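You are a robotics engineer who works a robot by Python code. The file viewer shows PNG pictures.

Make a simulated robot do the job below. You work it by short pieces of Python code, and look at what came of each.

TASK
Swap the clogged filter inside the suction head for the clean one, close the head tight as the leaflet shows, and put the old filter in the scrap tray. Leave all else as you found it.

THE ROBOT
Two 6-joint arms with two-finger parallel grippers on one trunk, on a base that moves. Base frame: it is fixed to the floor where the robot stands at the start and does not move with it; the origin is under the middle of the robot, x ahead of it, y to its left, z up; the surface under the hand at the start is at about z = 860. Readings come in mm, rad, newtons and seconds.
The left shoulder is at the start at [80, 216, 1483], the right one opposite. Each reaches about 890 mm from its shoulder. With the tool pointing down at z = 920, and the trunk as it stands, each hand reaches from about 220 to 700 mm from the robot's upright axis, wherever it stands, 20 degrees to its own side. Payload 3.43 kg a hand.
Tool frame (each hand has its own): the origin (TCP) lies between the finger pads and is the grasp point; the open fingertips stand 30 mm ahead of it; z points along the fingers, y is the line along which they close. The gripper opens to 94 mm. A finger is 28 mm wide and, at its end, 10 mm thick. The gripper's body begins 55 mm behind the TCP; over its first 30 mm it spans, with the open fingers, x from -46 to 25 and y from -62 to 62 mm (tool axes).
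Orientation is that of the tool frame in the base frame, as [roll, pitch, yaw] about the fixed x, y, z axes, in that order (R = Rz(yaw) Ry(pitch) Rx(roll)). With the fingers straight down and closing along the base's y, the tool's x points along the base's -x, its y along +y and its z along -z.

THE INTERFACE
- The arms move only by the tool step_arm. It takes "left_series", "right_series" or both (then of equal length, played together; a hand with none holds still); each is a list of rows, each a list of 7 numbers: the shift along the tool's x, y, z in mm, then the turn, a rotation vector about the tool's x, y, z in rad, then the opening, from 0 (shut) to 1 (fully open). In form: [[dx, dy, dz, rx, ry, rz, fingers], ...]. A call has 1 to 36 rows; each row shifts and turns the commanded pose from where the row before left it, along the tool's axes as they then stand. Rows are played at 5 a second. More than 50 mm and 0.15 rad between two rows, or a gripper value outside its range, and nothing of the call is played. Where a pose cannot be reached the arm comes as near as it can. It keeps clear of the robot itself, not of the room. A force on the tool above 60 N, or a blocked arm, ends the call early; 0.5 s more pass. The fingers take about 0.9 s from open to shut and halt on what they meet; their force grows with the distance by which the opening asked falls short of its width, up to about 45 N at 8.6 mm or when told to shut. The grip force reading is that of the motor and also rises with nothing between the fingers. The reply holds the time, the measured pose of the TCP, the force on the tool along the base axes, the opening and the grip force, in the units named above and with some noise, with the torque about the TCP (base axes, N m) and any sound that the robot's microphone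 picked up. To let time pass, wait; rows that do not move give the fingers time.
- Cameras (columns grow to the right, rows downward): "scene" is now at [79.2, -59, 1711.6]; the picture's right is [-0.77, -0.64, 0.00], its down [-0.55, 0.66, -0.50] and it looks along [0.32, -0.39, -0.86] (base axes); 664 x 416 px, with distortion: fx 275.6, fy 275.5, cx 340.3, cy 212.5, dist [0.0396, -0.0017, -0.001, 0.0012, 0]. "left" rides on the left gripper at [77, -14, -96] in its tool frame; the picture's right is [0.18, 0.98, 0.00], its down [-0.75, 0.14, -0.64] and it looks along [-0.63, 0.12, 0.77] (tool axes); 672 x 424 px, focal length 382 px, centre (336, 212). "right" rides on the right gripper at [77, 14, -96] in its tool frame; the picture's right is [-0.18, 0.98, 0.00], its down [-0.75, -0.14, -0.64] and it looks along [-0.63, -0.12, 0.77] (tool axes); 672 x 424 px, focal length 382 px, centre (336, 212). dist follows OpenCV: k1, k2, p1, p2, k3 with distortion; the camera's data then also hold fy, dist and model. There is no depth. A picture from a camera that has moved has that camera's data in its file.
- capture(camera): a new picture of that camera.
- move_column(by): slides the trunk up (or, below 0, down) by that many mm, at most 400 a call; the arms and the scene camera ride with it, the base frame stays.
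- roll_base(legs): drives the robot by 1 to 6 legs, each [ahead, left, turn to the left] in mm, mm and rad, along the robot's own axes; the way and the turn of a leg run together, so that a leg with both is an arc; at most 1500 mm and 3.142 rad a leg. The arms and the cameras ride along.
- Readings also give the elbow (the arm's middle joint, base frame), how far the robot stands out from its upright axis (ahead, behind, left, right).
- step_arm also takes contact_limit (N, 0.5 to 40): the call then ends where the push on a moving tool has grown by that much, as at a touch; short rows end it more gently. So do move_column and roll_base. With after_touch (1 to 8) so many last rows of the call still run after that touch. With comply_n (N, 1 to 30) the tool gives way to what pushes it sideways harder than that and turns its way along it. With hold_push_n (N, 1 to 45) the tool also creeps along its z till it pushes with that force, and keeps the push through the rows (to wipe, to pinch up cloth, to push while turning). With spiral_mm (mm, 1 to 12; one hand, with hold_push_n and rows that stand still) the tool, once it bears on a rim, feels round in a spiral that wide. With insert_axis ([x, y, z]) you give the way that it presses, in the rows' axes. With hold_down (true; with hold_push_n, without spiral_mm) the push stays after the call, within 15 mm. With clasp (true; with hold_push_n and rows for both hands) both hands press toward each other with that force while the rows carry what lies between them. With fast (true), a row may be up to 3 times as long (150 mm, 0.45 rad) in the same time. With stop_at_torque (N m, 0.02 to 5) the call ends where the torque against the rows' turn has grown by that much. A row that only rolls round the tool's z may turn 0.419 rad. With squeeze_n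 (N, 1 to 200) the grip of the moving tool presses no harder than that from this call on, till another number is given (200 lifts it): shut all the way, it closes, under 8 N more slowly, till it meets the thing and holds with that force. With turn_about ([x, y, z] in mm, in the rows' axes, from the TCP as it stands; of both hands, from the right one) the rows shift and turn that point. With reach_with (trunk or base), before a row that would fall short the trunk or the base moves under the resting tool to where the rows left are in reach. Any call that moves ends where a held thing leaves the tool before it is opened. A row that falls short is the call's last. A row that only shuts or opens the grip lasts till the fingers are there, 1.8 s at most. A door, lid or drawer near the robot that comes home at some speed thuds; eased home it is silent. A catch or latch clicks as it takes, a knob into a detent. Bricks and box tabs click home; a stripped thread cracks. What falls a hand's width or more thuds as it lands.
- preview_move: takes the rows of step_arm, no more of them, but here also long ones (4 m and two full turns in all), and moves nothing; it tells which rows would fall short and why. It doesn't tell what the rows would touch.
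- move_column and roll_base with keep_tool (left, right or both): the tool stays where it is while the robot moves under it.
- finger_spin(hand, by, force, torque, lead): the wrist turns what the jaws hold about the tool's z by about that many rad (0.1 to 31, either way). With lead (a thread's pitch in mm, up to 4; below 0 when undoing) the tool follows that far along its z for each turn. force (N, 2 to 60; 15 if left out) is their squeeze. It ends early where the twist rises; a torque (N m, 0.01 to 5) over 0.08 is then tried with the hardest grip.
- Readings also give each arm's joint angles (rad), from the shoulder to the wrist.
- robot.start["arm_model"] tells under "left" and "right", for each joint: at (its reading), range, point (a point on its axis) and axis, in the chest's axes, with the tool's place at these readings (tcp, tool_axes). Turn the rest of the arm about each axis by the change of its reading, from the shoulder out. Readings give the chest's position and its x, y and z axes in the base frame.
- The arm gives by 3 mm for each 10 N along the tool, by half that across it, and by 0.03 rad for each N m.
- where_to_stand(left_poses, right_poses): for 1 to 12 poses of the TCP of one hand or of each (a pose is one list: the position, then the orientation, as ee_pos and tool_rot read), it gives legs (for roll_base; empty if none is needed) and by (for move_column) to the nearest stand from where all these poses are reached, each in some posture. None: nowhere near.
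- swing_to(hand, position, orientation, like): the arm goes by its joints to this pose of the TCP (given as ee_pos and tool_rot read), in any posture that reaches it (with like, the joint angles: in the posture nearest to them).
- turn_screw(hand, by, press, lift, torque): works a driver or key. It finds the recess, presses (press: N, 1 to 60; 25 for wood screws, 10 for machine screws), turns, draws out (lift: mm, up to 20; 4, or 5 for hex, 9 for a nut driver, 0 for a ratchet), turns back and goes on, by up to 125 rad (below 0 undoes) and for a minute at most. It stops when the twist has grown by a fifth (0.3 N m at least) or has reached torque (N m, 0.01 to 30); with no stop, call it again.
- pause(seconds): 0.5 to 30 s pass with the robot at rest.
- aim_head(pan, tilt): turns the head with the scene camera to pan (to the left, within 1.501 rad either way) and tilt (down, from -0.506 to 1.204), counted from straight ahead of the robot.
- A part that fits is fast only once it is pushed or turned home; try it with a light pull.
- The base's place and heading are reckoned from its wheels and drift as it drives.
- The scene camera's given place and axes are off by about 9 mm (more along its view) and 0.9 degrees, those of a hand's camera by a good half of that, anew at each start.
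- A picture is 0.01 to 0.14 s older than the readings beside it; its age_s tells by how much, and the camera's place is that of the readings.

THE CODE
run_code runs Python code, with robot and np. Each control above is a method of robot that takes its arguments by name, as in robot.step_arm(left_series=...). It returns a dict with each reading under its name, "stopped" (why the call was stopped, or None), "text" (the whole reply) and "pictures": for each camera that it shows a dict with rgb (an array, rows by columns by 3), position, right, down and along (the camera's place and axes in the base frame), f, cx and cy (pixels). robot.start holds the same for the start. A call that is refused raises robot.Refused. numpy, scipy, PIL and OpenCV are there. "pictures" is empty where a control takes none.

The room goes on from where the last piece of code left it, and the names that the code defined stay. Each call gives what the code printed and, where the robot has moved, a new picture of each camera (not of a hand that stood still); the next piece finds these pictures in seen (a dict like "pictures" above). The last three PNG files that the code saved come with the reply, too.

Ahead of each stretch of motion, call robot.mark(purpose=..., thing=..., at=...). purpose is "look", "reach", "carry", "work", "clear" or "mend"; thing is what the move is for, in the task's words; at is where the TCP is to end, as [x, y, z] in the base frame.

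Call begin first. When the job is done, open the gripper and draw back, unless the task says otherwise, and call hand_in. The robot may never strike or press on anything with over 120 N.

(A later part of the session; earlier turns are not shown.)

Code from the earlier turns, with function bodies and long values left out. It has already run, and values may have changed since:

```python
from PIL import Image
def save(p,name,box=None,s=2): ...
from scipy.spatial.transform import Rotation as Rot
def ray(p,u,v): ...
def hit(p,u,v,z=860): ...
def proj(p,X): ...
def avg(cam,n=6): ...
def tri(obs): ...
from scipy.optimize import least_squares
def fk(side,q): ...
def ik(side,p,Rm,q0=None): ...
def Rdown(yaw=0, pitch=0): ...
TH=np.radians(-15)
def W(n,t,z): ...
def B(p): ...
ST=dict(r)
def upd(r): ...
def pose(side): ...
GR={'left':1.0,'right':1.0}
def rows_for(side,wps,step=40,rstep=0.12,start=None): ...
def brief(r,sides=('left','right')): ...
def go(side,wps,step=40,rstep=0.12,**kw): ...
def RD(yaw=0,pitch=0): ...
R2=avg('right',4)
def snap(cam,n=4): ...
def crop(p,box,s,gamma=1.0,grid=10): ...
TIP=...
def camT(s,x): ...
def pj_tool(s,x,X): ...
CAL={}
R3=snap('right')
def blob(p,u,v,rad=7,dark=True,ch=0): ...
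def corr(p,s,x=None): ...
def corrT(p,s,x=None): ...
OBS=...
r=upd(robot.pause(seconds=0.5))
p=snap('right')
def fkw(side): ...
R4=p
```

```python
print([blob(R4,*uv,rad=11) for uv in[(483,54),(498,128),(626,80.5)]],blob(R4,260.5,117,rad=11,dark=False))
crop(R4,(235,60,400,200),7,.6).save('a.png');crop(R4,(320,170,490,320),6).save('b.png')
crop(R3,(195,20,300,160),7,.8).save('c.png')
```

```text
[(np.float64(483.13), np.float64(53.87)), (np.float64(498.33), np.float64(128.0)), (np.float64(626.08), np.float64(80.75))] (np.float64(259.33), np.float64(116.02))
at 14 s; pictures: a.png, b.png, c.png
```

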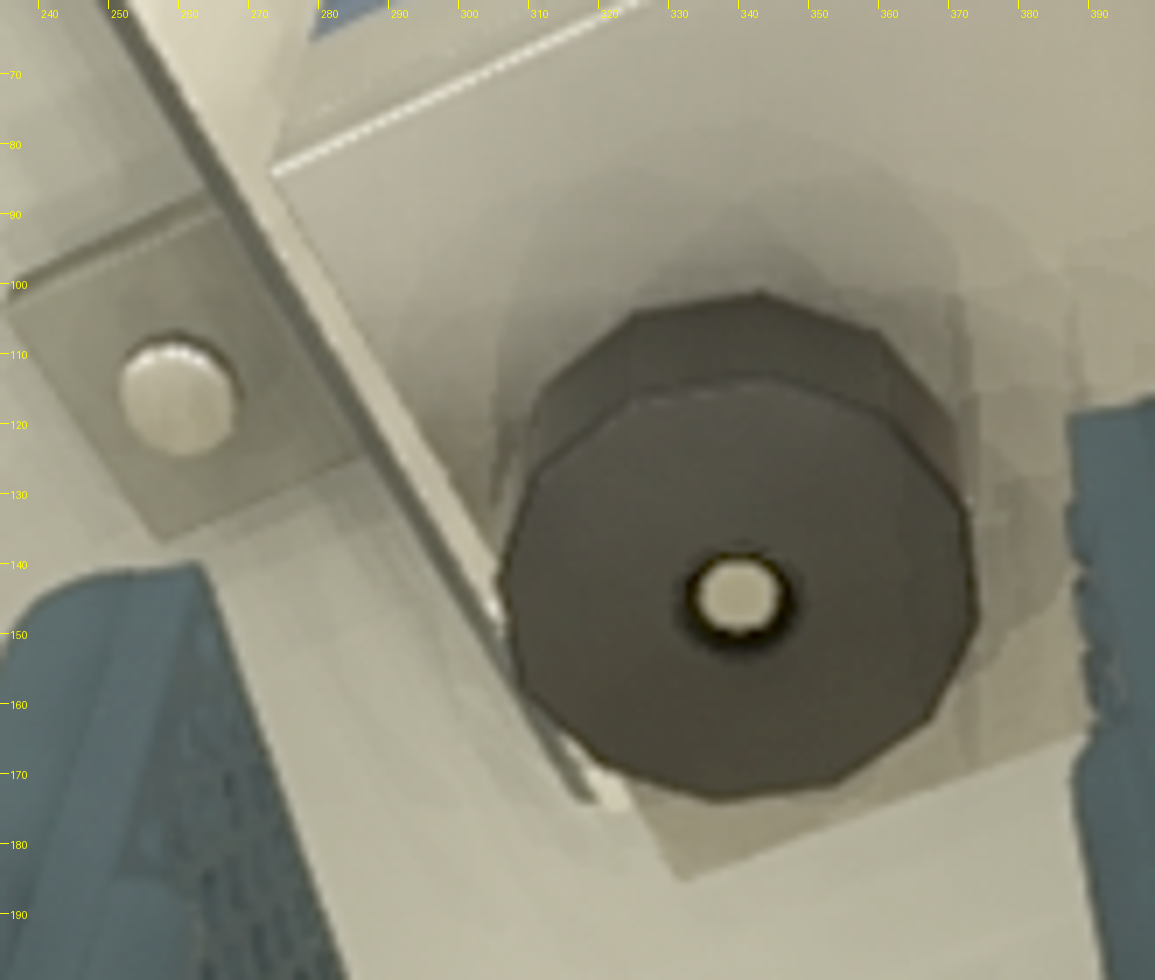

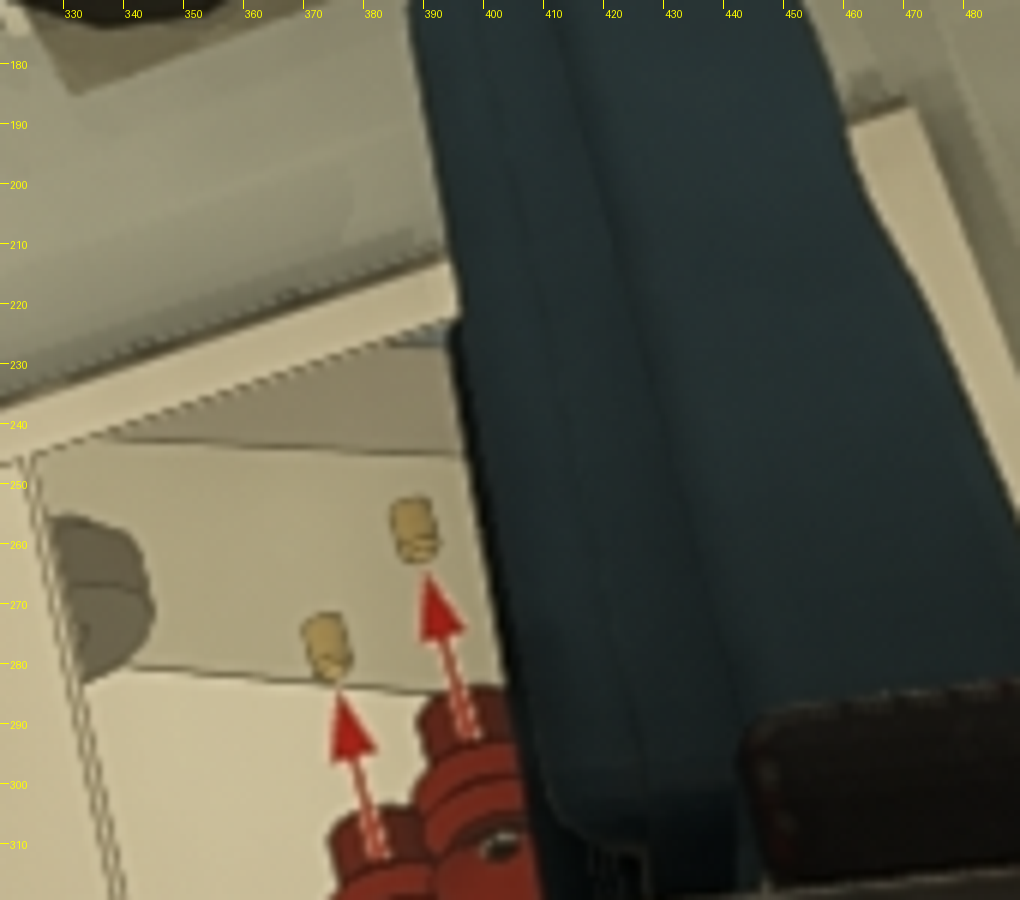

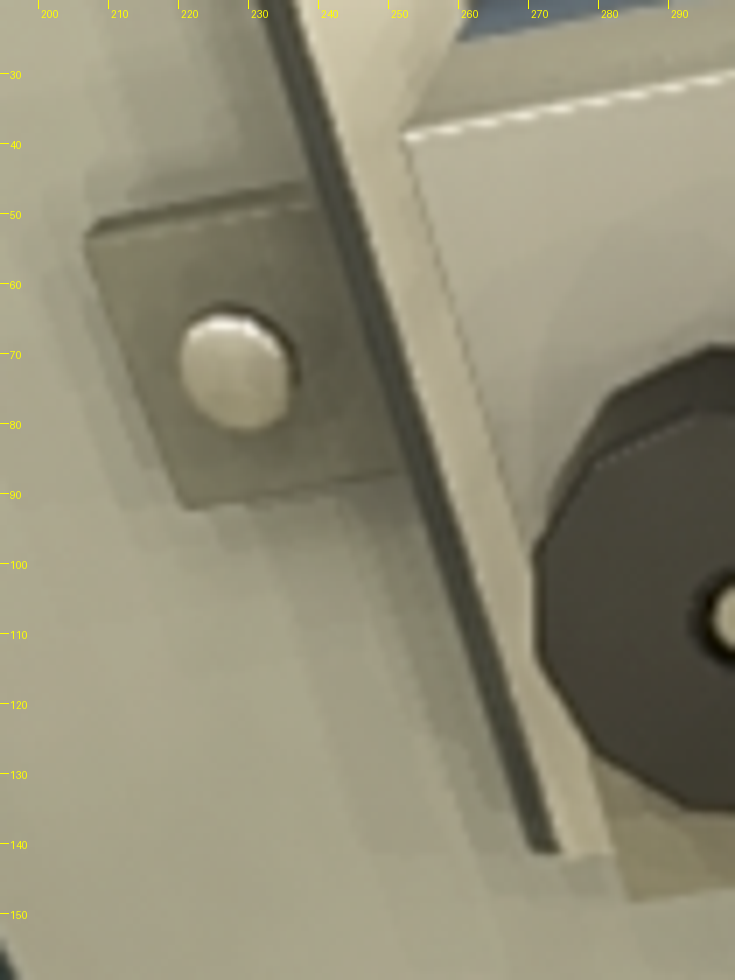

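```python
OBS['cup1'].append((R4,483.13,53.87));OBS['cup2']=OBS['cup2'][1:]+[(R4,498.33,128.0)]
OBS['cup4']=[(R3,535.98,108.5),(R4,626.08,80.75)]
OBS['bolt']=[(R2,391.6,103.8),(R3,228.2,72.7),(R4,260,116.4)]
OBS['n1'].append((R4,374,277.2));OBS['n2'].append((R4,388.6,257.7))
OBS['corner']=[(R2,477.3,99.3),(R3,252,39),(R4,273.3,84.5)]
OBS['corner2']=[(R3,284.5,148.3),(R4,332.3,185.5)]
OBS['studR']=[(R3,301.56,107.85),(R4,340.1,144.5)]
OBS['nutR']=[(R3,301.3,107.9),(R4,340.1,145.6)]
OBS['leafo']=[(R3,405.5,185.5),(R4,471.2,186.5)]
TIP['right']+= [((14,-20.7,30),(263,139.8)),((14,20.7,30),(387.2,118.5))]
def bundle(s,OBS,cf,sp=0.8,sr=0.002,tips=True,show=True):
    views=[]
    for o in OBS.values():
        for p,u,v in o:
            if not any(p is q for q in views): views.append(p)
    vi=lambda p:[i for i,q in enumerate(views) if q is p][0]
    names=list(OBS);X0=np.array([tri([(cf(p,s),u,v) for p,u,v in OBS[k]])[0] for k in names])
    nv=len(views)
    def cams(z):
        out=[]
        for i,p in enumerate(views):
            q=cf(p,s,z[:6]);d=z[6+6*i:12+6*i];Rd=Rot.from_rotvec(d[3:]).as_matrix()
            q['position']=q['position']+d[:3]
            for k in('right','down','along'): q[k]=Rd@q[k]
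            out.append(q)
        return out
    def f(z):
        cs=cams(z);X=z[6+6*nv:].reshape(-1,3);res=[]
        for j,k in enumerate(names):
            for p,u,v in OBS[k]: res.append((proj(cs[vi(p)],X[j])-[u,v])/.4)
        if tips: res+= [(pj_tool(s,z[:6],X_)-uv)/.7 for X_,uv in TIP[s]]
        d=z[6:6+6*nv].reshape(-1,6)
        return np.concatenate(res+[z[:3]/7,z[3:6]/.009,(d[:,:3]/sp).ravel(),(d[:,3:]/sr).ravel()])
    o=least_squares(f,np.r_[CAL[s],np.zeros(6*nv),X0.ravel()],x_scale='jac')
    X=dict(zip(names,o.x[6+6*nv:].reshape(-1,3)))
    if show:
        print(cf.__name__,'cost',o.cost,'mount',o.x[:3],np.degrees(o.x[3:6]));print(o.x[6:6+6*nv].reshape(-1,6)*[1,1,1,1e3,1e3,1e3])
        for k in names: print('  ',k,B(X[k]))
    return o.x[:6],X,cams(o.x),views
for cf in(corr,corrT):
    for tips in(True,False):
        out=bundle('right',OBS,cf,tips=tips)
```

```text
corr cost 14.688771674004302 mount [-3.32 -0.71 11.03] [ 0.21 -0.18  0.21]
[[ 0.06 -0.06  0.37  0.16 -0.5  -0.53]
 [ 0.09  0.98 -0.44  0.18  0.91  0.14]
 [-0.15 -0.91  0.07  0.05 -0.58  0.31]]
   cup1 [ 428.96 -473.48  938.61]
   bolt [ 442.91 -578.48  866.41]
   n1 [ 563.51 -559.88  896.94]
   n2 [ 558.49 -546.87  888.46]
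   n3 [ 568.53 -533.18  905.53]
   n4 [ 563.61 -520.24  897.19]
   cup2 [ 458.07 -473.56  937.93]
   corner [ 415.83 -546.38  915.88]
   leafc [ 547.1  -490.59  870.24]
   cup4 [ 458.51 -431.69  937.66]
   corner2 [ 470.76 -546.77  915.3 ]
   studR [ 443.26 -530.02  931.63]
   nutR [ 441.71 -529.42  935.28]
   leafo [ 553.74 -480.7   852.23]
corr cost 3.6437405790476927 mount [-7.17 -0.03  0.06] [-0.02 -0.12 -0.22]
[[ 0.06 -0.09  0.33  0.08 -0.52 -0.47]
 [ 0.03  0.52 -0.54 -0.08  0.61  0.15]
 [-0.1  -0.43  0.21  0.27 -0.23  0.24]]
   cup1 [ 432.01 -473.29  951.23]
   bolt [ 445.12 -576.99  878.76]
   n1 [ 564.77 -559.47  908.86]
   n2 [ 559.85 -546.51  900.53]
   n3 [ 569.88 -533.09  917.49]
   n4 [ 565.07 -520.21  909.31]
   cup2 [ 460.79 -473.56  950.45]
   corner [ 418.57 -545.19  928.22]
   leafc [ 548.82 -490.62  882.77]
   cup4 [ 461.39 -432.26  950.56]
   corner2 [ 472.96 -545.96  927.43]
   studR [ 445.88 -529.28  943.76]
   nutR [ 444.35 -528.69  947.39]
   leafo [ 554.54 -480.86  866.17]
corrT cost 13.938641622081837 mount [-3.21 -0.58 11.12] [ 0.27 -0.15  0.24]
[[-0.2   0.32  0.47  0.63 -0.35 -0.17]
 [ 0.04 -0.24  0.33 -1.13  0.15  0.5 ]
 [ 0.16 -0.08 -0.81  0.87  0.05 -0.07]]
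   cup1 [ 428.93 -473.73  938.03]
   bolt [ 442.7  -579.29  866.27]
   n1 [ 563.49 -560.6   896.91]
   n2 [ 558.45 -547.57  888.4 ]
   n3 [ 568.53 -533.84  905.42]
   n4 [ 563.57 -520.9   897.09]
   cup2 [ 457.79 -473.96  937.98]
   corner [ 415.66 -547.04  915.46]
   leafc [ 546.91 -491.29  870.21]
   cup4 [ 458.15 -432.16  937.79]
   corner2 [ 470.39 -547.26  915.6 ]
   studR [ 442.91 -530.44  931.89]
   nutR [ 441.34 -529.82  935.57]
   leafo [ 553.14 -481.44  852.68]
corrT cost 3.845934866822138 mount [-3.61  0.54 -0.03] [ 0.08 -0.18  0.05]
[[-0.06  0.25  0.5   0.57 -0.53 -0.27]
 [ 0.1  -0.32  0.32 -1.13 -0.12  0.53]
 [-0.05  0.06 -0.82  0.91  0.45 -0.13]]
   cup1 [ 429.12 -472.31  949.17]
   bolt [ 442.58 -577.73  876.7 ]
   n1 [ 563.62 -559.39  907.18]
   n2 [ 558.59 -546.31  898.71]
   n3 [ 568.72 -532.63  915.78]
   n4 [ 563.77 -519.64  907.49]
   cup2 [ 457.96 -472.61  949.08]
   corner [ 415.67 -545.51  926.28]
   leafc [ 547.1  -489.87  880.67]
   cup4 [ 458.34 -430.87  949.13]
   corner2 [ 470.44 -545.87  926.24]
   studR [ 443.02 -529.04  942.66]
   nutR [ 441.46 -528.43  946.36]
   leafo [ 552.78 -480.02  863.88]
at 14 s; pictures: none, as the robot has not moved
```

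```python
CAL['right']=np.array([-3.25,-0.65,11.1,*np.radians([.24,-.16,.22])])
r=go('right',[(W(443,-530.3,966),RD(-15)),(W(443,-530.3,949),RD(-15))],step=6,contact_limit=6)
R5=snap('right')
def overlay(p,s,pts,box,sc,cf=corrT,gamma=.7,name='a.png'):
    from PIL import ImageDraw
    im=crop(p,box,sc,gamma);d=ImageDraw.Draw(im);q=cf(p,s)
    for X in pts:
        u,v=proj(q,X);x,y=(u-box[0]+.5)*sc,(v-box[1]+.5)*sc
        d.ellipse([x-3,y-3,x+3,y+3],outline=(0,255,0))
    im.save(name)
overlay(R5,'right',[R5['tp']+R5['tR']@[0,0,h] for h in(14,16,18,20,22)],(240,90,420,240),6)
print(blob(R5,335,185,rad=8,dark=False))
```

```text
t 16.0 stopped: None
right bench [ 444.37 -532.53  947.8 ] rot [3.133, 0.001, 2.613] F [-0.9, -0.4, 3.2] T [0.05, -0.01, 0.02] gap 41.4 gf 0.2
  > right joints allow a turn about the tool's z of: [2.618, -3.142]
(np.float64(332.38), np.float64(183.12))
at 16 s; pictures: scene, right, a.png
```

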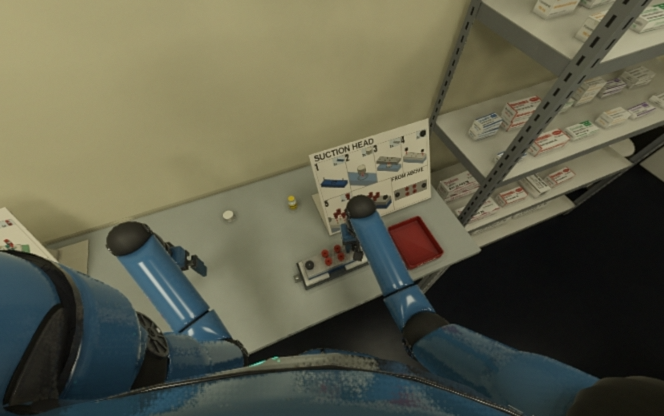

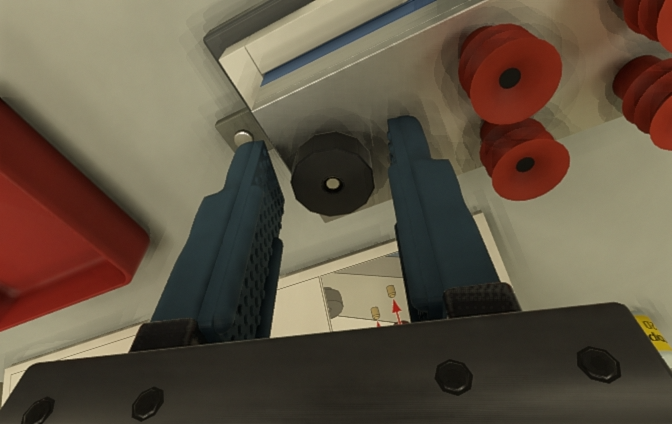

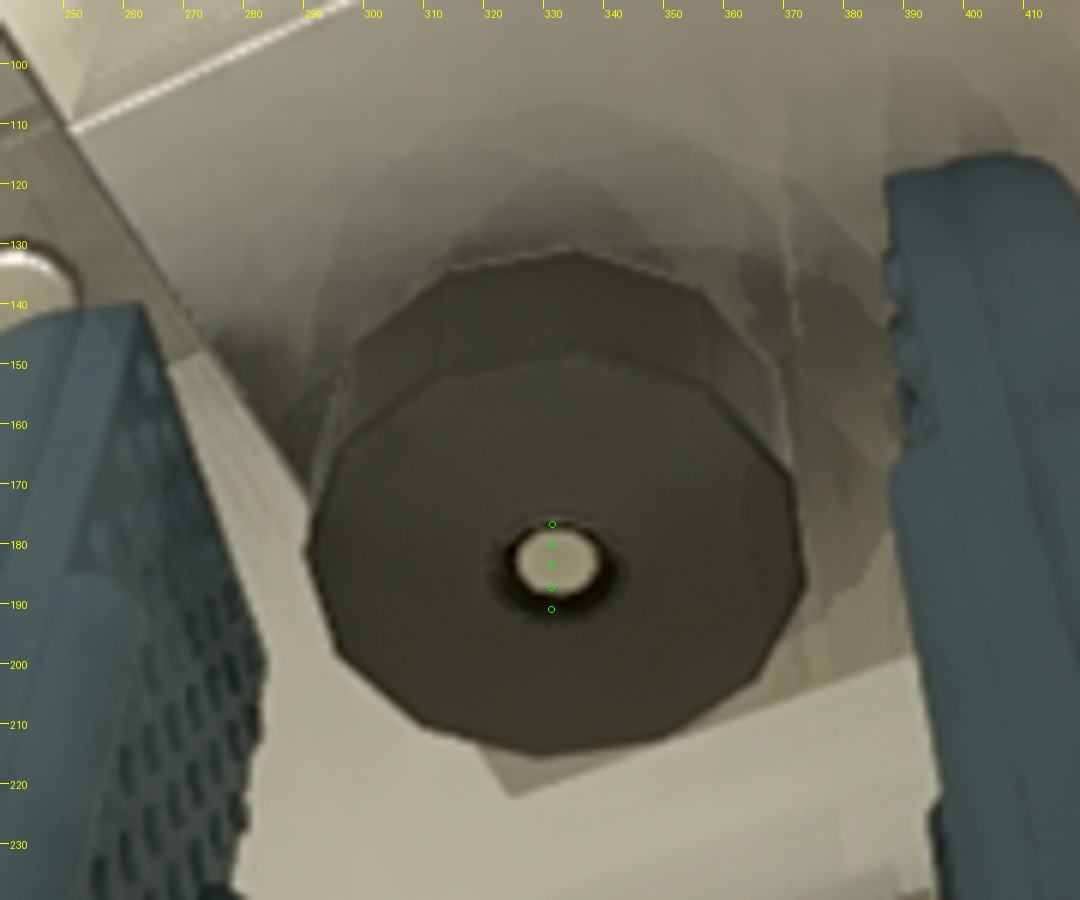

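```python
def step(side,rows,show=True,**kw):
    r=upd(robot.step_arm(**{side+'_series':[[float(x) for x in w] for w in rows]},**kw));GR[side]=rows[-1][6]
    if show: brief(r,(side,))
    return r
r=step('right',[[0,0,-2,0,0,0,42/94],[0,0,0,0,0,0,0]])
R6=snap('right')
robot.mark(purpose="work",thing="right thumb nut",at=ST['right_ee_pos'])
for a in(.03,.03,.04,.06,.1):
    r=step('right',[[0,0,0,0,0,-a,0]],show=False)
    print(ST['right_tool_rot'],ST['right_wrist_torque'],ST['right_ft_force'],ST['right_finger_gap'],r['stopped'],[l for l in r['text'].split('\n') if 'sound' in l or 'hear' in l])
R7=snap('right')
Image.fromarray(np.hstack([np.array(crop(p,(260,100,410,240),4,.6)) for p in(R6,R7)])).save('a.png')
```

```text
t 17.3 stopped: None
right bench [ 444.87 -530.54  948.8 ] rot [3.131, 0.001, 2.612] F [0.0, -0.2, 0.3] T [0.03, -0.03, -0.02] gap 26.0 gf 44.9
  > right joints allow a turn about the tool's z of: [2.618, -3.142]
[3.131, 0.0, 2.633] [0.19, -0.09, -0.13] [0.2, 1.1, 2.7] 26.0 None []
[3.135, 0.001, 2.669] [0.2, -0.07, -0.12] [-1.0, 1.5, 1.9] 26.0 None []
[3.134, 0.002, 2.711] [0.03, 0.02, -0.14] [-1.3, 2.5, 3.2] 25.5 None []
[3.134, -0.001, 2.769] [0.2, 0.04, -0.11] [-1.7, 1.0, 4.0] 25.5 None []
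[3.137, 0.002, 2.871] [0.21, -0.05, -0.12] [2.0, 2.1, 0.4] 25.5 None []
at 20 s; pictures: scene, right, a.png
```

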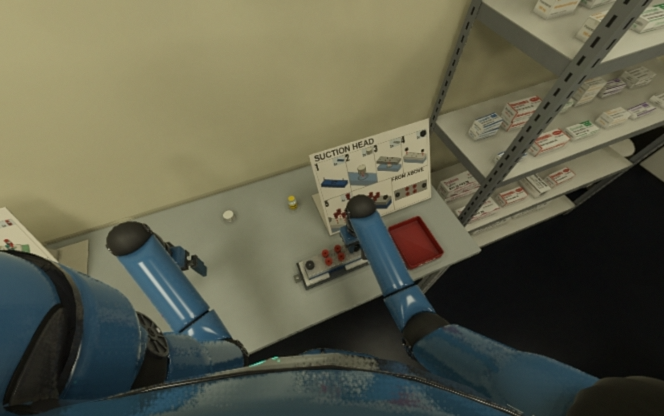

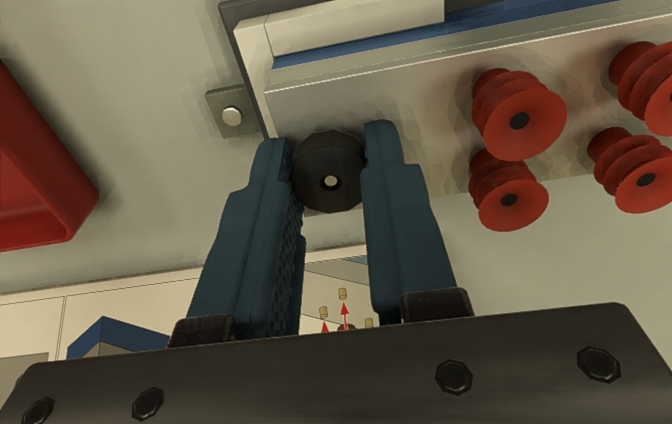

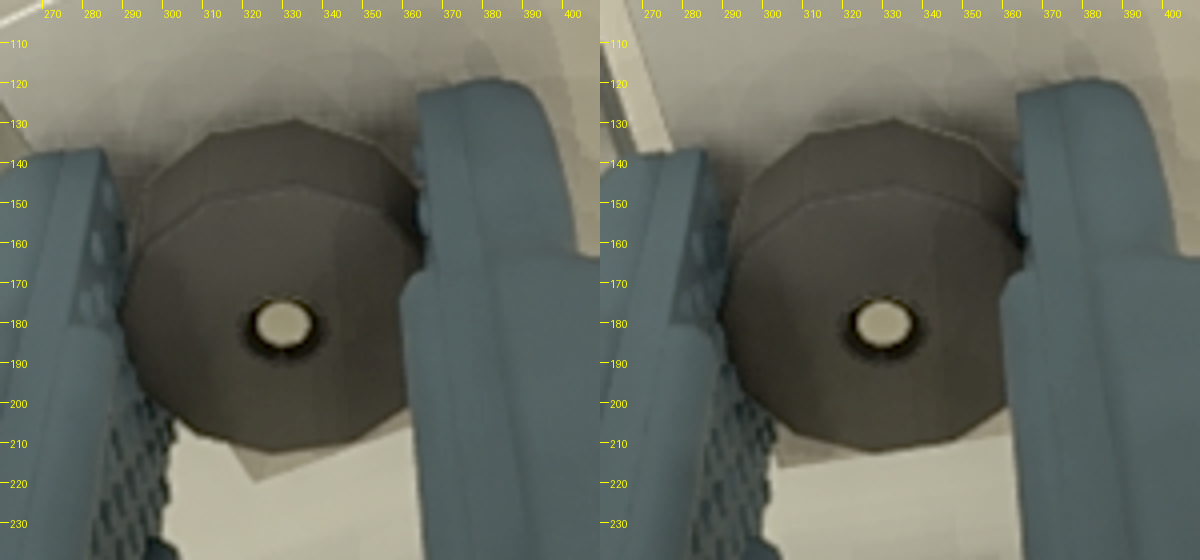

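```python
def spin(side,**kw):
    r=upd(robot.finger_spin(hand=side,**kw));GR[side]=ST[side+'_finger_gap']/94
    brief(r,(side,));return r
r=spin('right',by=-6.3,force=25,torque=0.3,lead=-1.0)
R8=snap('right')
Image.fromarray(np.hstack([np.array(crop(p,(260,100,410,240),4,.6)) for p in(R7,R8)])).save('a.png')
```

```text
t 53.1 stopped: None
right bench [ 444.63 -530.81  950.1 ] rot [3.139, 0.002, 2.896] F [0.3, 0.0, 0.1] T [0.03, 0.03, 0.02] gap 40.2 gf 0.1
  > fingers rolled: -6.301
  > strokes: 4
at 53 s; pictures: scene, right, a.png
```

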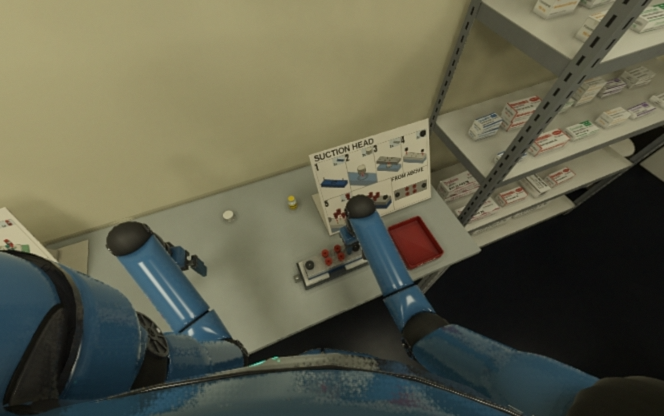

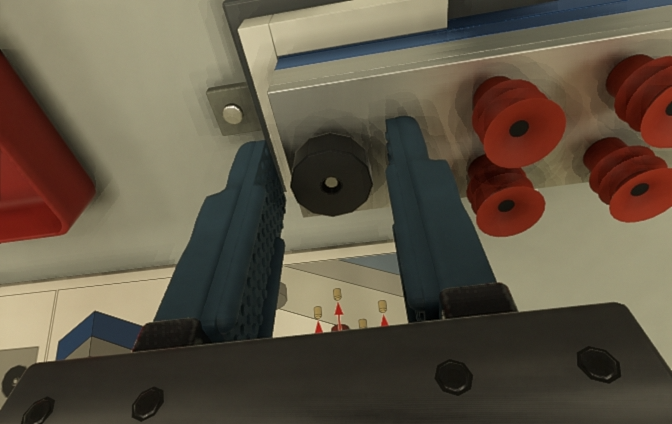

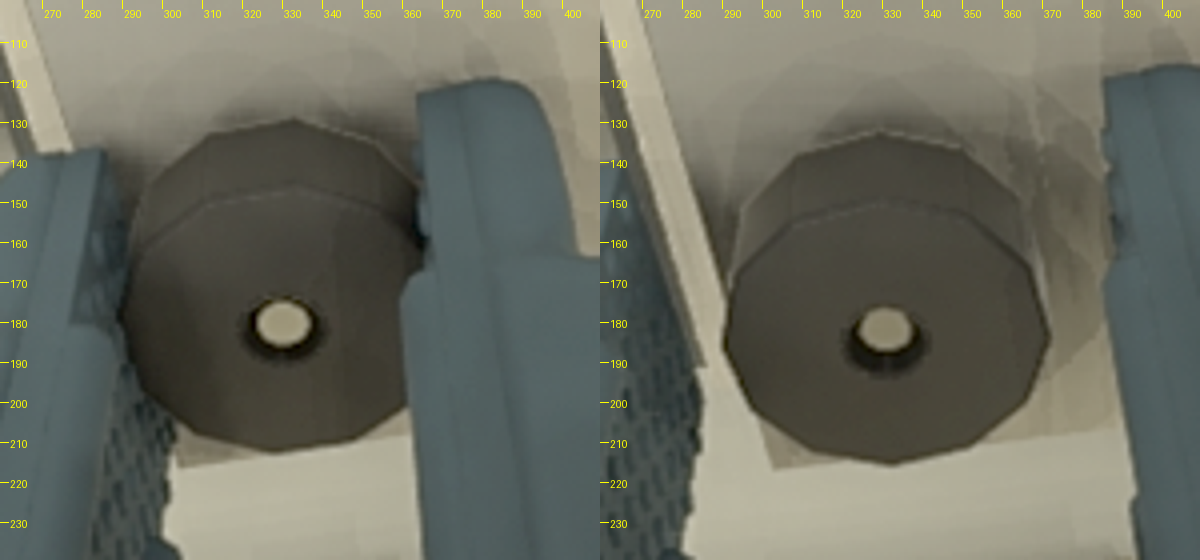

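```python
import time
t0=time.time()
r=spin('right',by=-31,force=15,lead=-0.9)
print(time.time()-t0)
R9=snap('right')
Image.fromarray(np.hstack([np.array(crop(p,(260,100,410,240),4,.6)) for p in(R8,R9)])).save('a.png')
```

```text
t 114.9 stopped: None
right bench [ 442.99 -531.25  953.1 ] rot [3.137, 0.012, -0.764] F [-0.4, 0.4, 0.0] T [0.03, 0.02, 0.01] gap 39.4 gf 0.2
  > fingers rolled: -15.184
  > strokes: 6
75.58297538757324
at 115 s; pictures: scene, right, a.png
```

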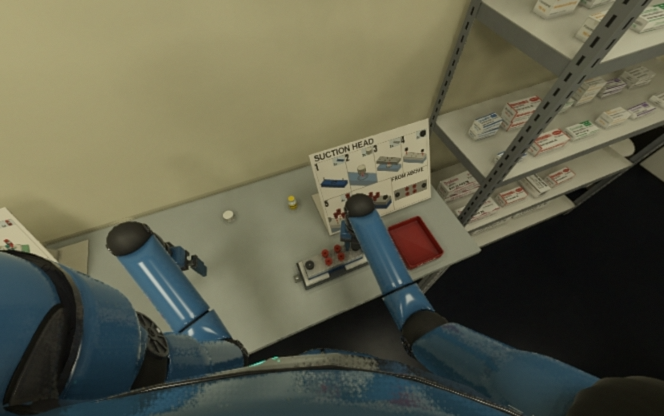

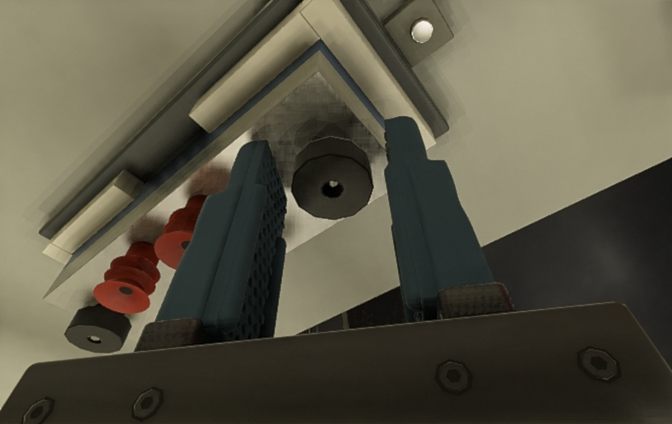

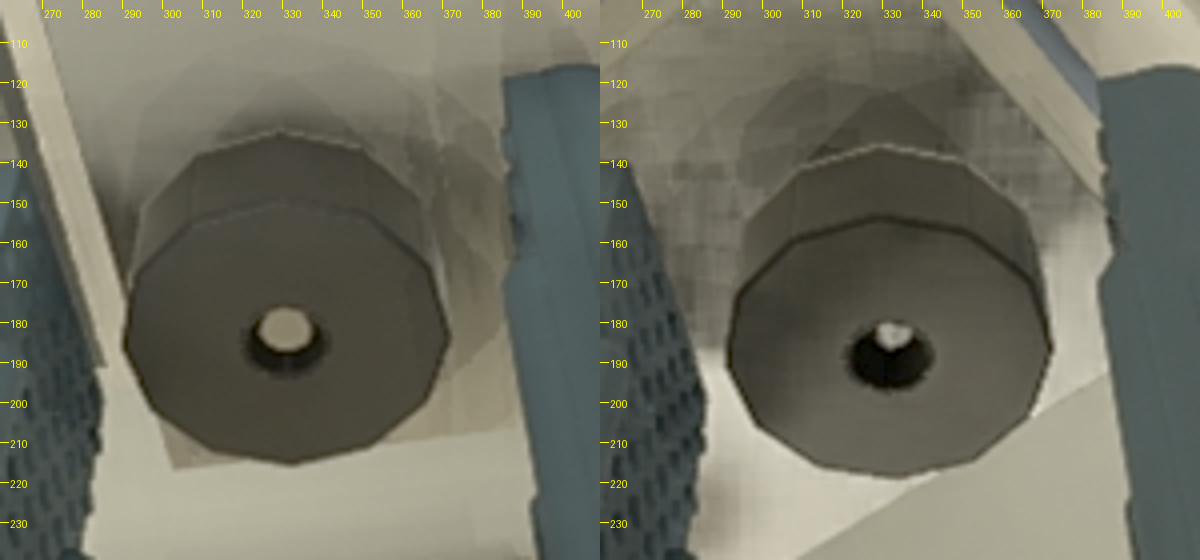

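```python
r=spin('right',by=-31,force=15,lead=-1.0)
R10=snap('right')
Image.fromarray(np.hstack([np.array(crop(p,(260,100,410,240),4,.6)) for p in(R9,R10)])).save('a.png')
```

```text
t 144.6 stopped: it has come off its thread and is still held
right bench [ 443.6  -531.19  957.5 ] rot [3.134, 0.01, -0.758] F [-0.2, 0.1, -0.6] T [-0.04, 0.0, 0.02] gap 25.7 gf 12.8
  > fingers rolled: -6.283
  > strokes: 3
  > stopped: it has come off its thread and is still held
at 145 s; pictures: scene, right, a.png
```

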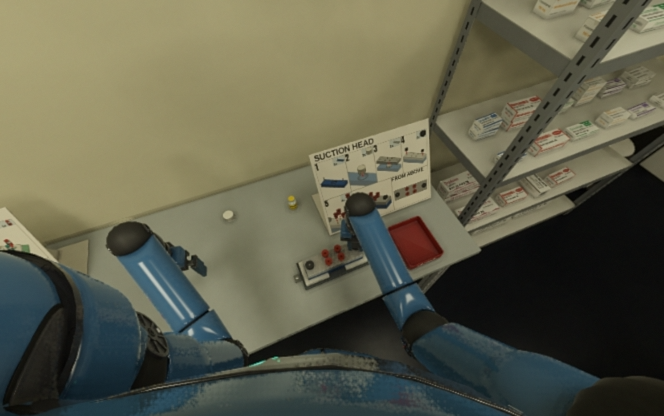

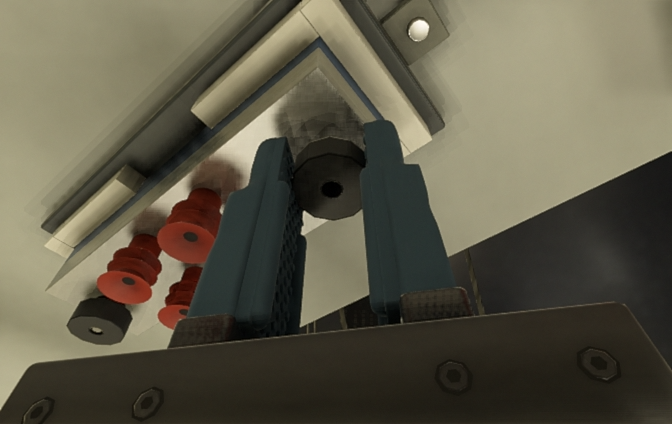

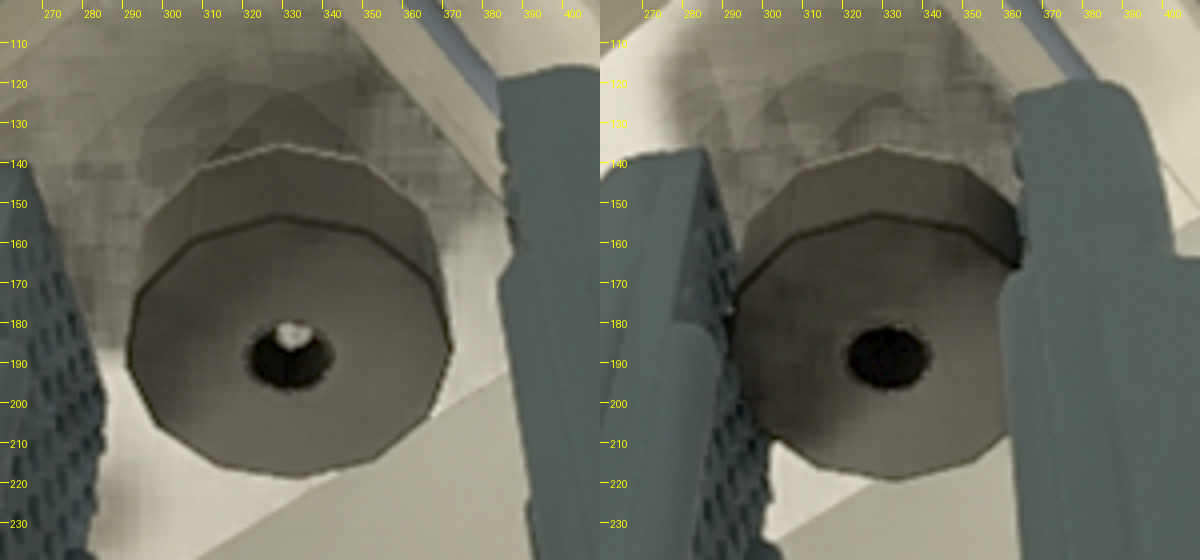

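```python
GR['right']=0.0
robot.mark(purpose="carry",thing="right thumb nut",at=list(W(345,-530,891)))
p,Rm=pose('right');h0=np.degrees(ST['right_tool_rot'][2]+np.pi-TH);print(h0,ST['right_joint angles'])
wps=[(p+[0,0,10],Rm,0,5),(p+[0,0,26],Rm,0,10),(W(420,-531,990),RD(110),0),(W(360,-530,975),RD(40),0),(W(345,-530,935),RD(0),0),(W(345,-530,908),RD(0),0,12)]
r=go('right',wps,step=25,rstep=.145,squeeze_n=20)
R11=snap('right');save(R11,'a.png',None,2)
```

```text
151.5697991290836 [-0.508, 0.29, 0.0, 1.449, -0.002, -1.751, -2.665]
t 150.5 stopped: None
right bench [ 344.25 -529.03  908.4 ] rot [-3.141, -0.003, 2.884] F [-0.8, 0.2, -0.3] T [0.02, -0.01, -0.03] gap 25.6 gf 17.1
  > right joints allow a turn about the tool's z of: [2.967, -2.967]
at 150 s; pictures: scene, right, a.png
```

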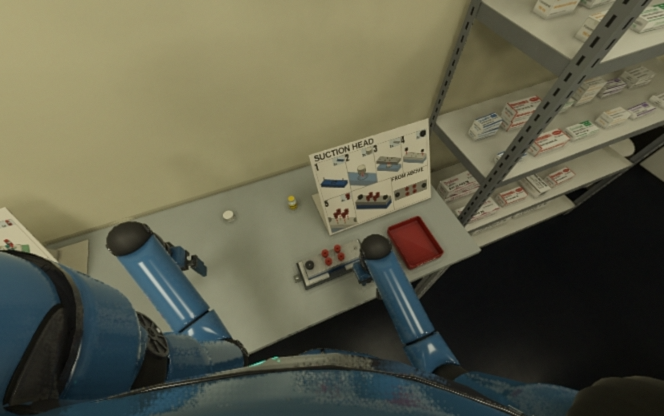

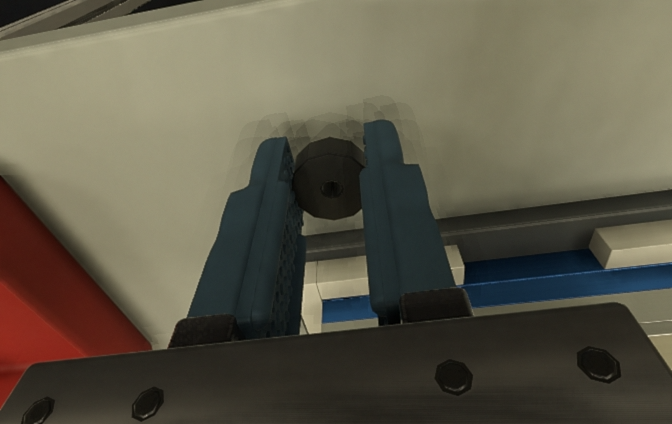

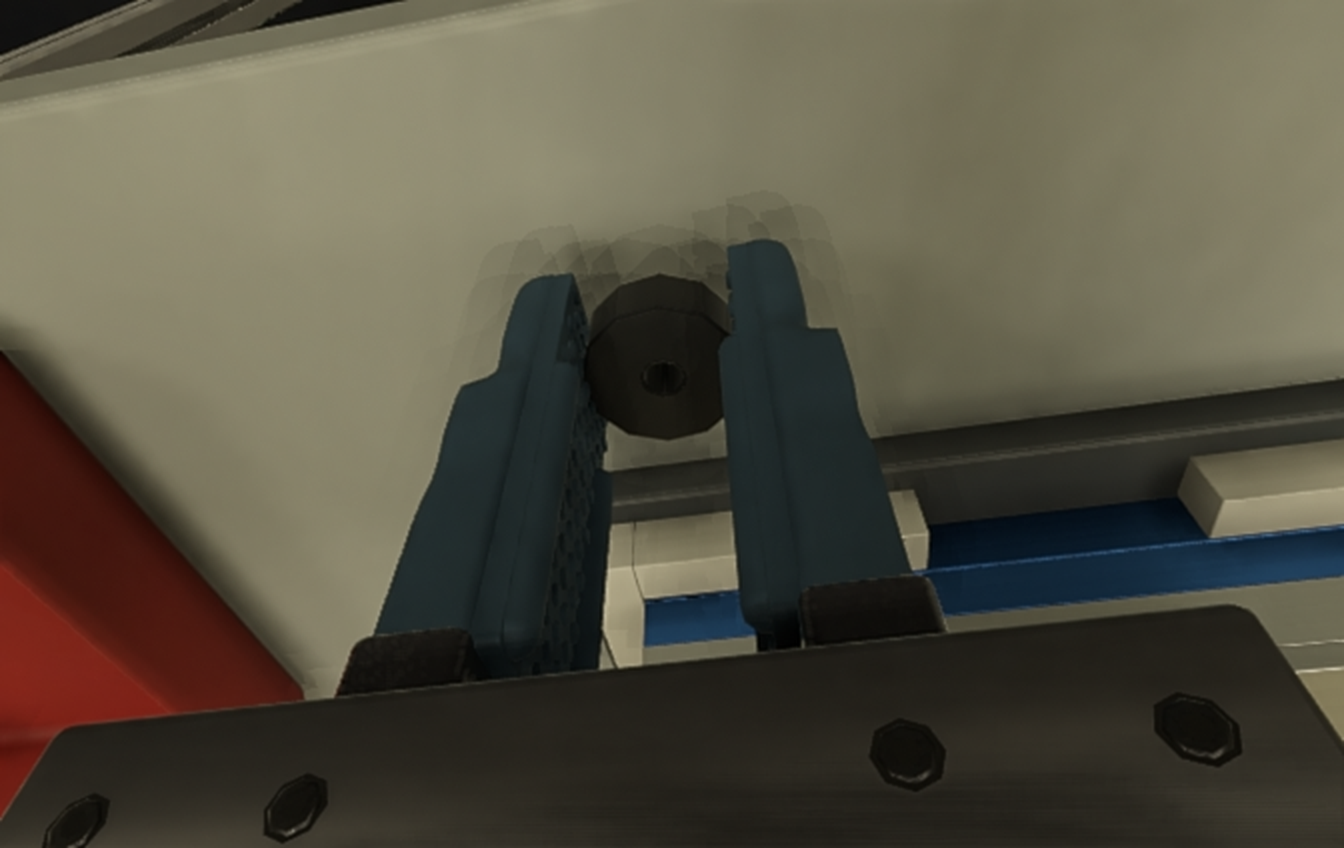

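```python
r=step('right',[[0,0,4,0,0,0,0]]*3+[[0,0,2,0,0,0,0]]*6,contact_limit=3)
R12=snap('right');S4=snap('scene',8)
crop(R12,(240,90,420,240),6,.6).save('a.png')
```

```text
t 152.4 stopped: stopped in row 7 (right hand): the force on the tool changed by as much as was asked; the commanded pose now lies on the row's line, as far along as the tool got
right bench [ 345.35 -529.25  890.7 ] rot [-3.141, -0.003, 2.884] F [0.0, 0.0, 0.8] T [-0.01, 0.0, -0.01] gap 25.6 gf 16.8
  > right joints allow a turn about the tool's z of: [2.967, -2.967]
  > stopped in row 7 (right hand): the force on the tool changed by as much as was asked; the commanded pose now lies on the row's line, as far along as the tool got
at 152 s; pictures: scene, right, a.png
```

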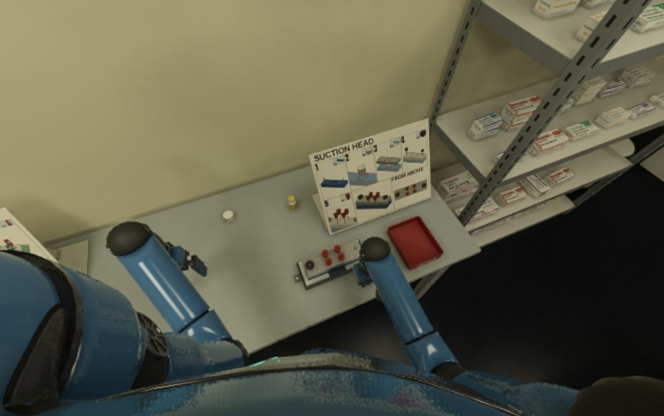

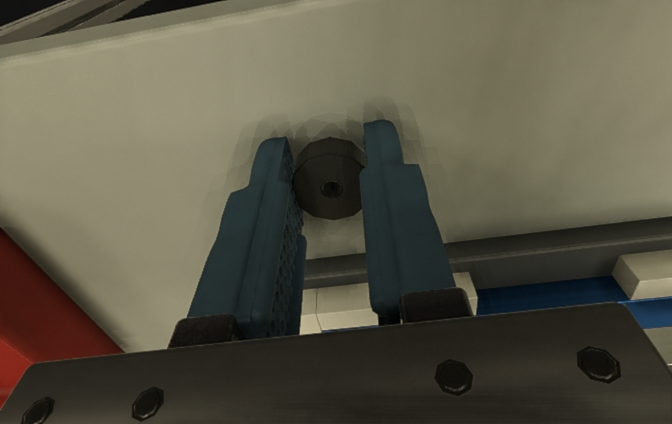

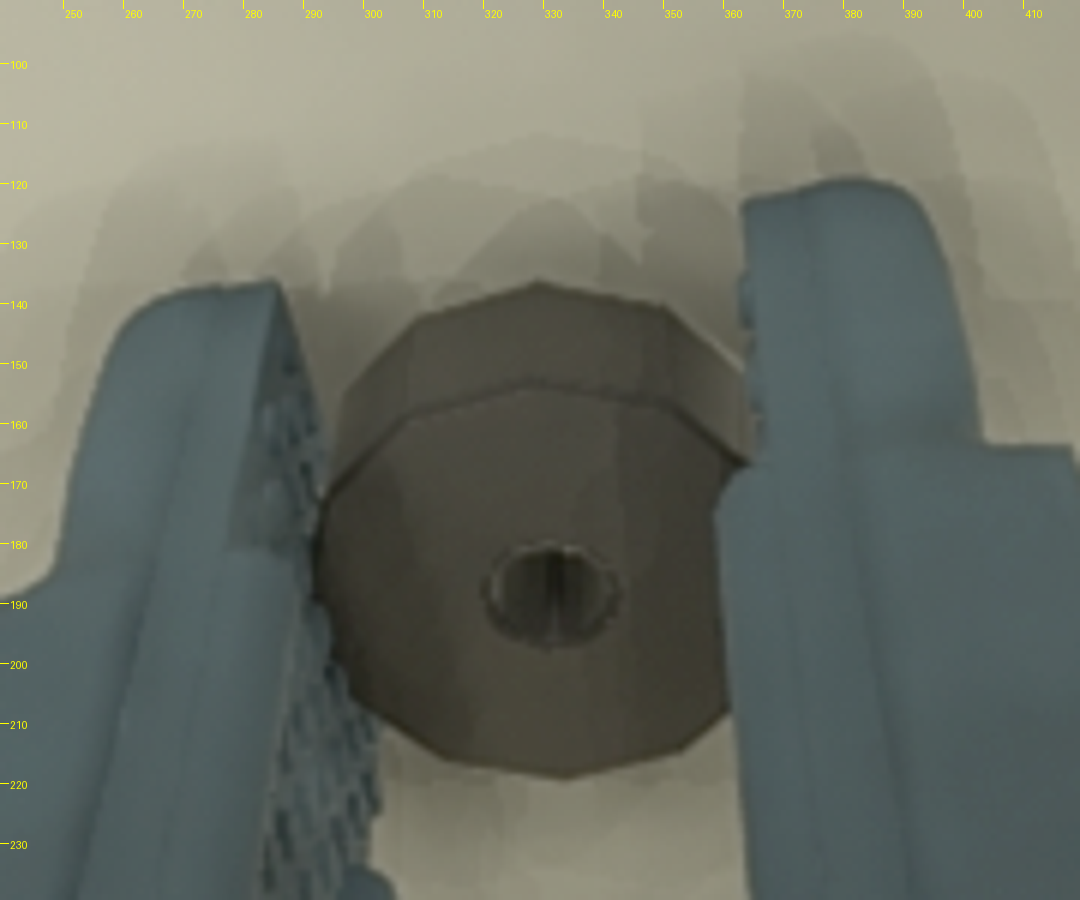

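```python
robot.mark(purpose="clear",thing="right thumb nut",at=list(W(375,-610,975)))
r=step('right',[[0,0,0,0,0,0,44/94]],show=False)
R13=snap('right')
def go2(lw,rw,step=30,rstep=.12,**kw):
    a=rows_for('left',lw,step,rstep);b=rows_for('right',rw,step,rstep);n=max(len(a),len(b))
    a+=[[0,0,0,0,0,0,a[-1][6]]]*(n-len(a));b+=[[0,0,0,0,0,0,b[-1][6]]]*(n-len(b))
    r=upd(robot.step_arm(left_series=a,right_series=b,**kw));GR['left']=min(1,max(0,a[-1][6]));GR['right']=min(1,max(0,b[-1][6]));brief(r);return r
p,Rm=pose('right')
robot.mark(purpose="reach",thing="left thumb nut",at=list(W(445,-374,950)))
r=go2([(W(450,-345,1000),RD(-5),1.0),(W(445,-368,992),RD(0),1.0,15)],[(p+[0,0,25],Rm,None,13),(W(350,-560,950),RD(0),55/94,20),(W(380,-625,975),RD(10),55/94,20)],step=32)
L3=snap('left');R14=snap('right')
save(L3,'a.png',None,2)
```

```text
t 155.9 stopped: None
left bench [ 444.2  -369.21  990.9 ] rot [-3.141, -0.001, 2.881] F [0.9, -0.3, -0.4] T [0.01, 0.0, 0.01] gap 94.0 gf 0.0
right bench [ 378.77 -625.79  974.5 ] rot [3.14, 0.003, 3.05] F [0.6, 0.2, -0.3] T [-0.01, -0.04, 0.01] gap 55.1 gf 0.1
  > left joints allow a turn about the tool's z of: [3.665, -2.269]
  > right joints allow a turn about the tool's z of: [3.316, -2.443]
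at 156 s; pictures: scene, right, left, a.png
```

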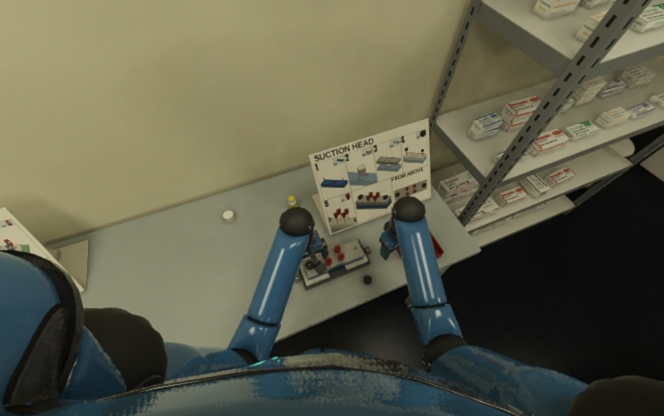

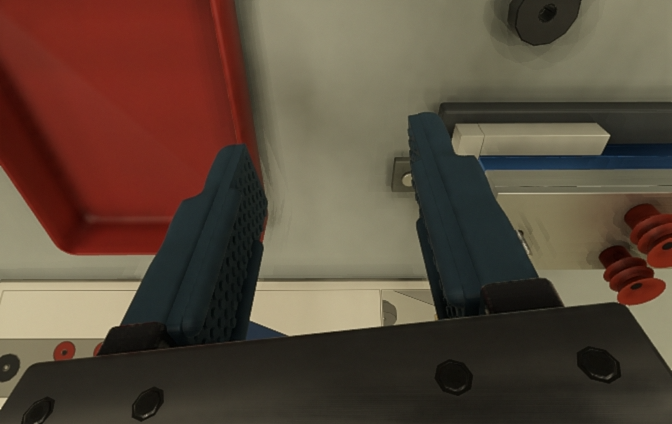

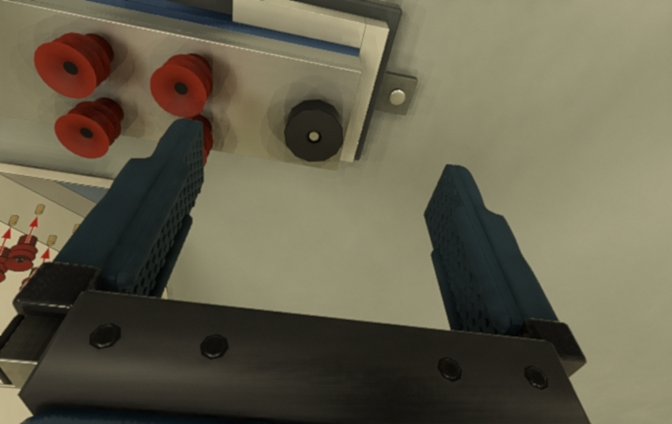

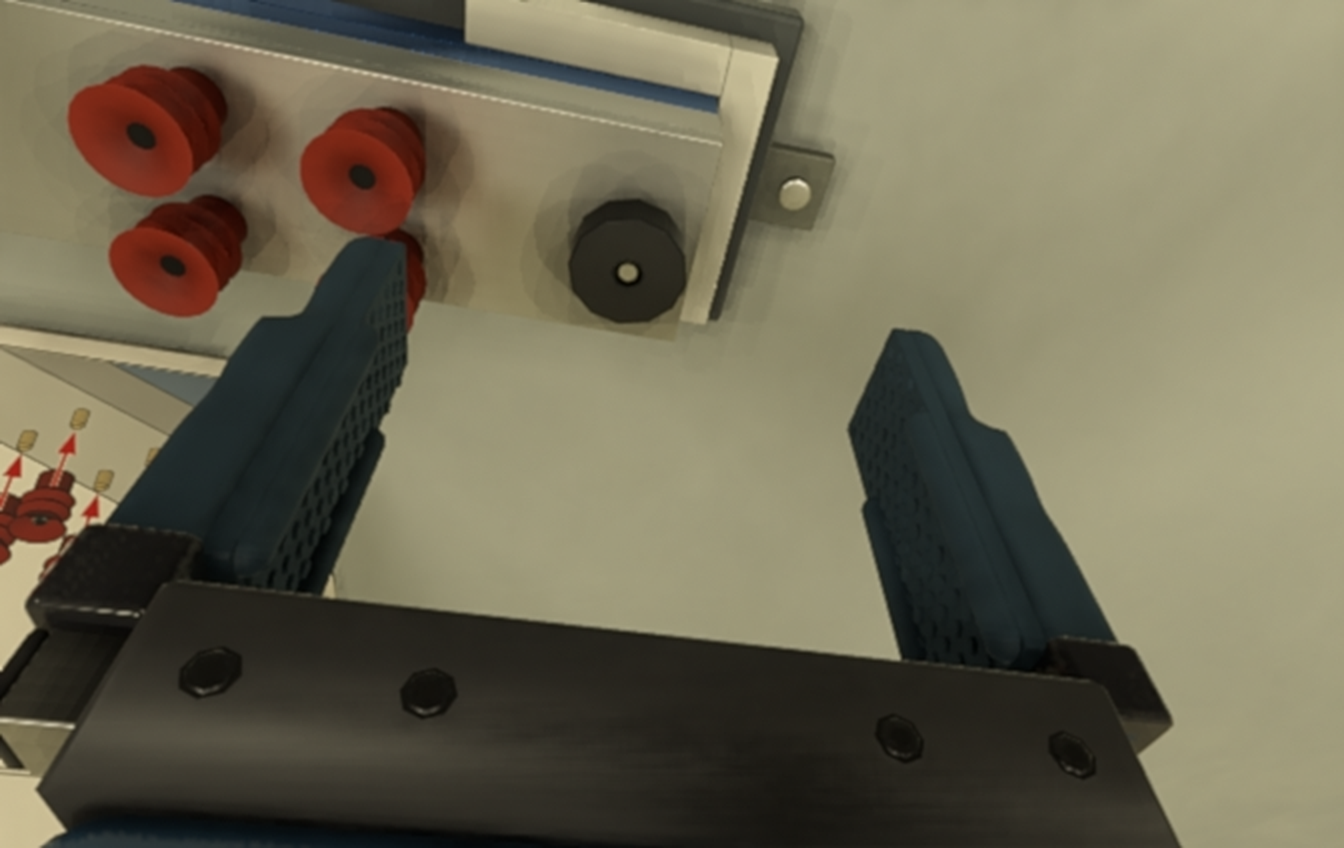

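```python
print('R5',[blob(R5,*uv,rad=14) for uv in[(510,78),(524,164)]])
print('R7',[blob(R7,*uv,rad=14) for uv in[(519,121),(509,200),(646,180)]],blob(R7,232,116,rad=13,dark=False))
print('R8',[blob(R8,*uv,rad=14) for uv in[(519,128),(507,205),(640,189)]],blob(R8,233,114,rad=13,dark=False))
print('R9',[blob(R9,*uv,rad=10) for uv in[(125,292)]],blob(R9,422,31,rad=15,dark=False),blob(R9,95,339,rad=5,dark=False))
print('R10',[blob(R10,*uv,rad=11) for uv in[(129,282),(191,237)]],blob(R10,419,29,rad=15,dark=False),blob(R10,96,330,rad=5,dark=False))
print('R14',[blob(R14,*uv,rad=6) for uv in[(640,285)]])
print('L3',[blob(L3,*uv,rad=11) for uv in[(70,67),(86,132),(181,88)]],blob(L3,397,97,rad=11,dark=False),blob(L3,314,136,rad=7,dark=False))
crop(R10,(20,190,240,360),5,.8).save('a.png');crop(L3,(270,50,430,190),7,.7).save('b.png');crop(R10,(270,0,470,170),5,.8).save('c.png')
```

```text
R5 [(np.float64(509.44), np.float64(77.66)), (np.float64(524.83), np.float64(164.22))]
R7 [(np.float64(519.09), np.float64(120.24)), (np.float64(508.61), np.float64(199.48)), (np.float64(645.6), np.float64(179.23))] (np.float64(230.98), np.float64(116.07))
R8 [(np.float64(518.72), np.float64(128.18)), (np.float64(505.95), np.float64(205.44)), (np.float64(639.44), np.float64(189.09))] (np.float64(231.67), np.float64(114.17))
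R9 [(np.float64(127.09), np.float64(285.82))] (np.float64(422.53), np.float64(30.09)) (np.float64(94.72), np.float64(337.39))
R10 [(np.float64(130.14), np.float64(274.23)), (np.float64(190.31), np.float64(236.49))] (np.float64(419.02), np.float64(29.17)) (np.float64(96.28), np.float64(328.96))
R14 [(np.float64(635.9), np.float64(285.4))]
L3 [(np.float64(70.12), np.float64(67.43)), (np.float64(85.89), np.float64(132.36)), (np.float64(180.59), np.float64(87.9))] (np.float64(397.65), np.float64(96.36)) (np.float64(313.47), np.float64(135.77))
at 156 s; pictures: a.png, b.png, c.png
```

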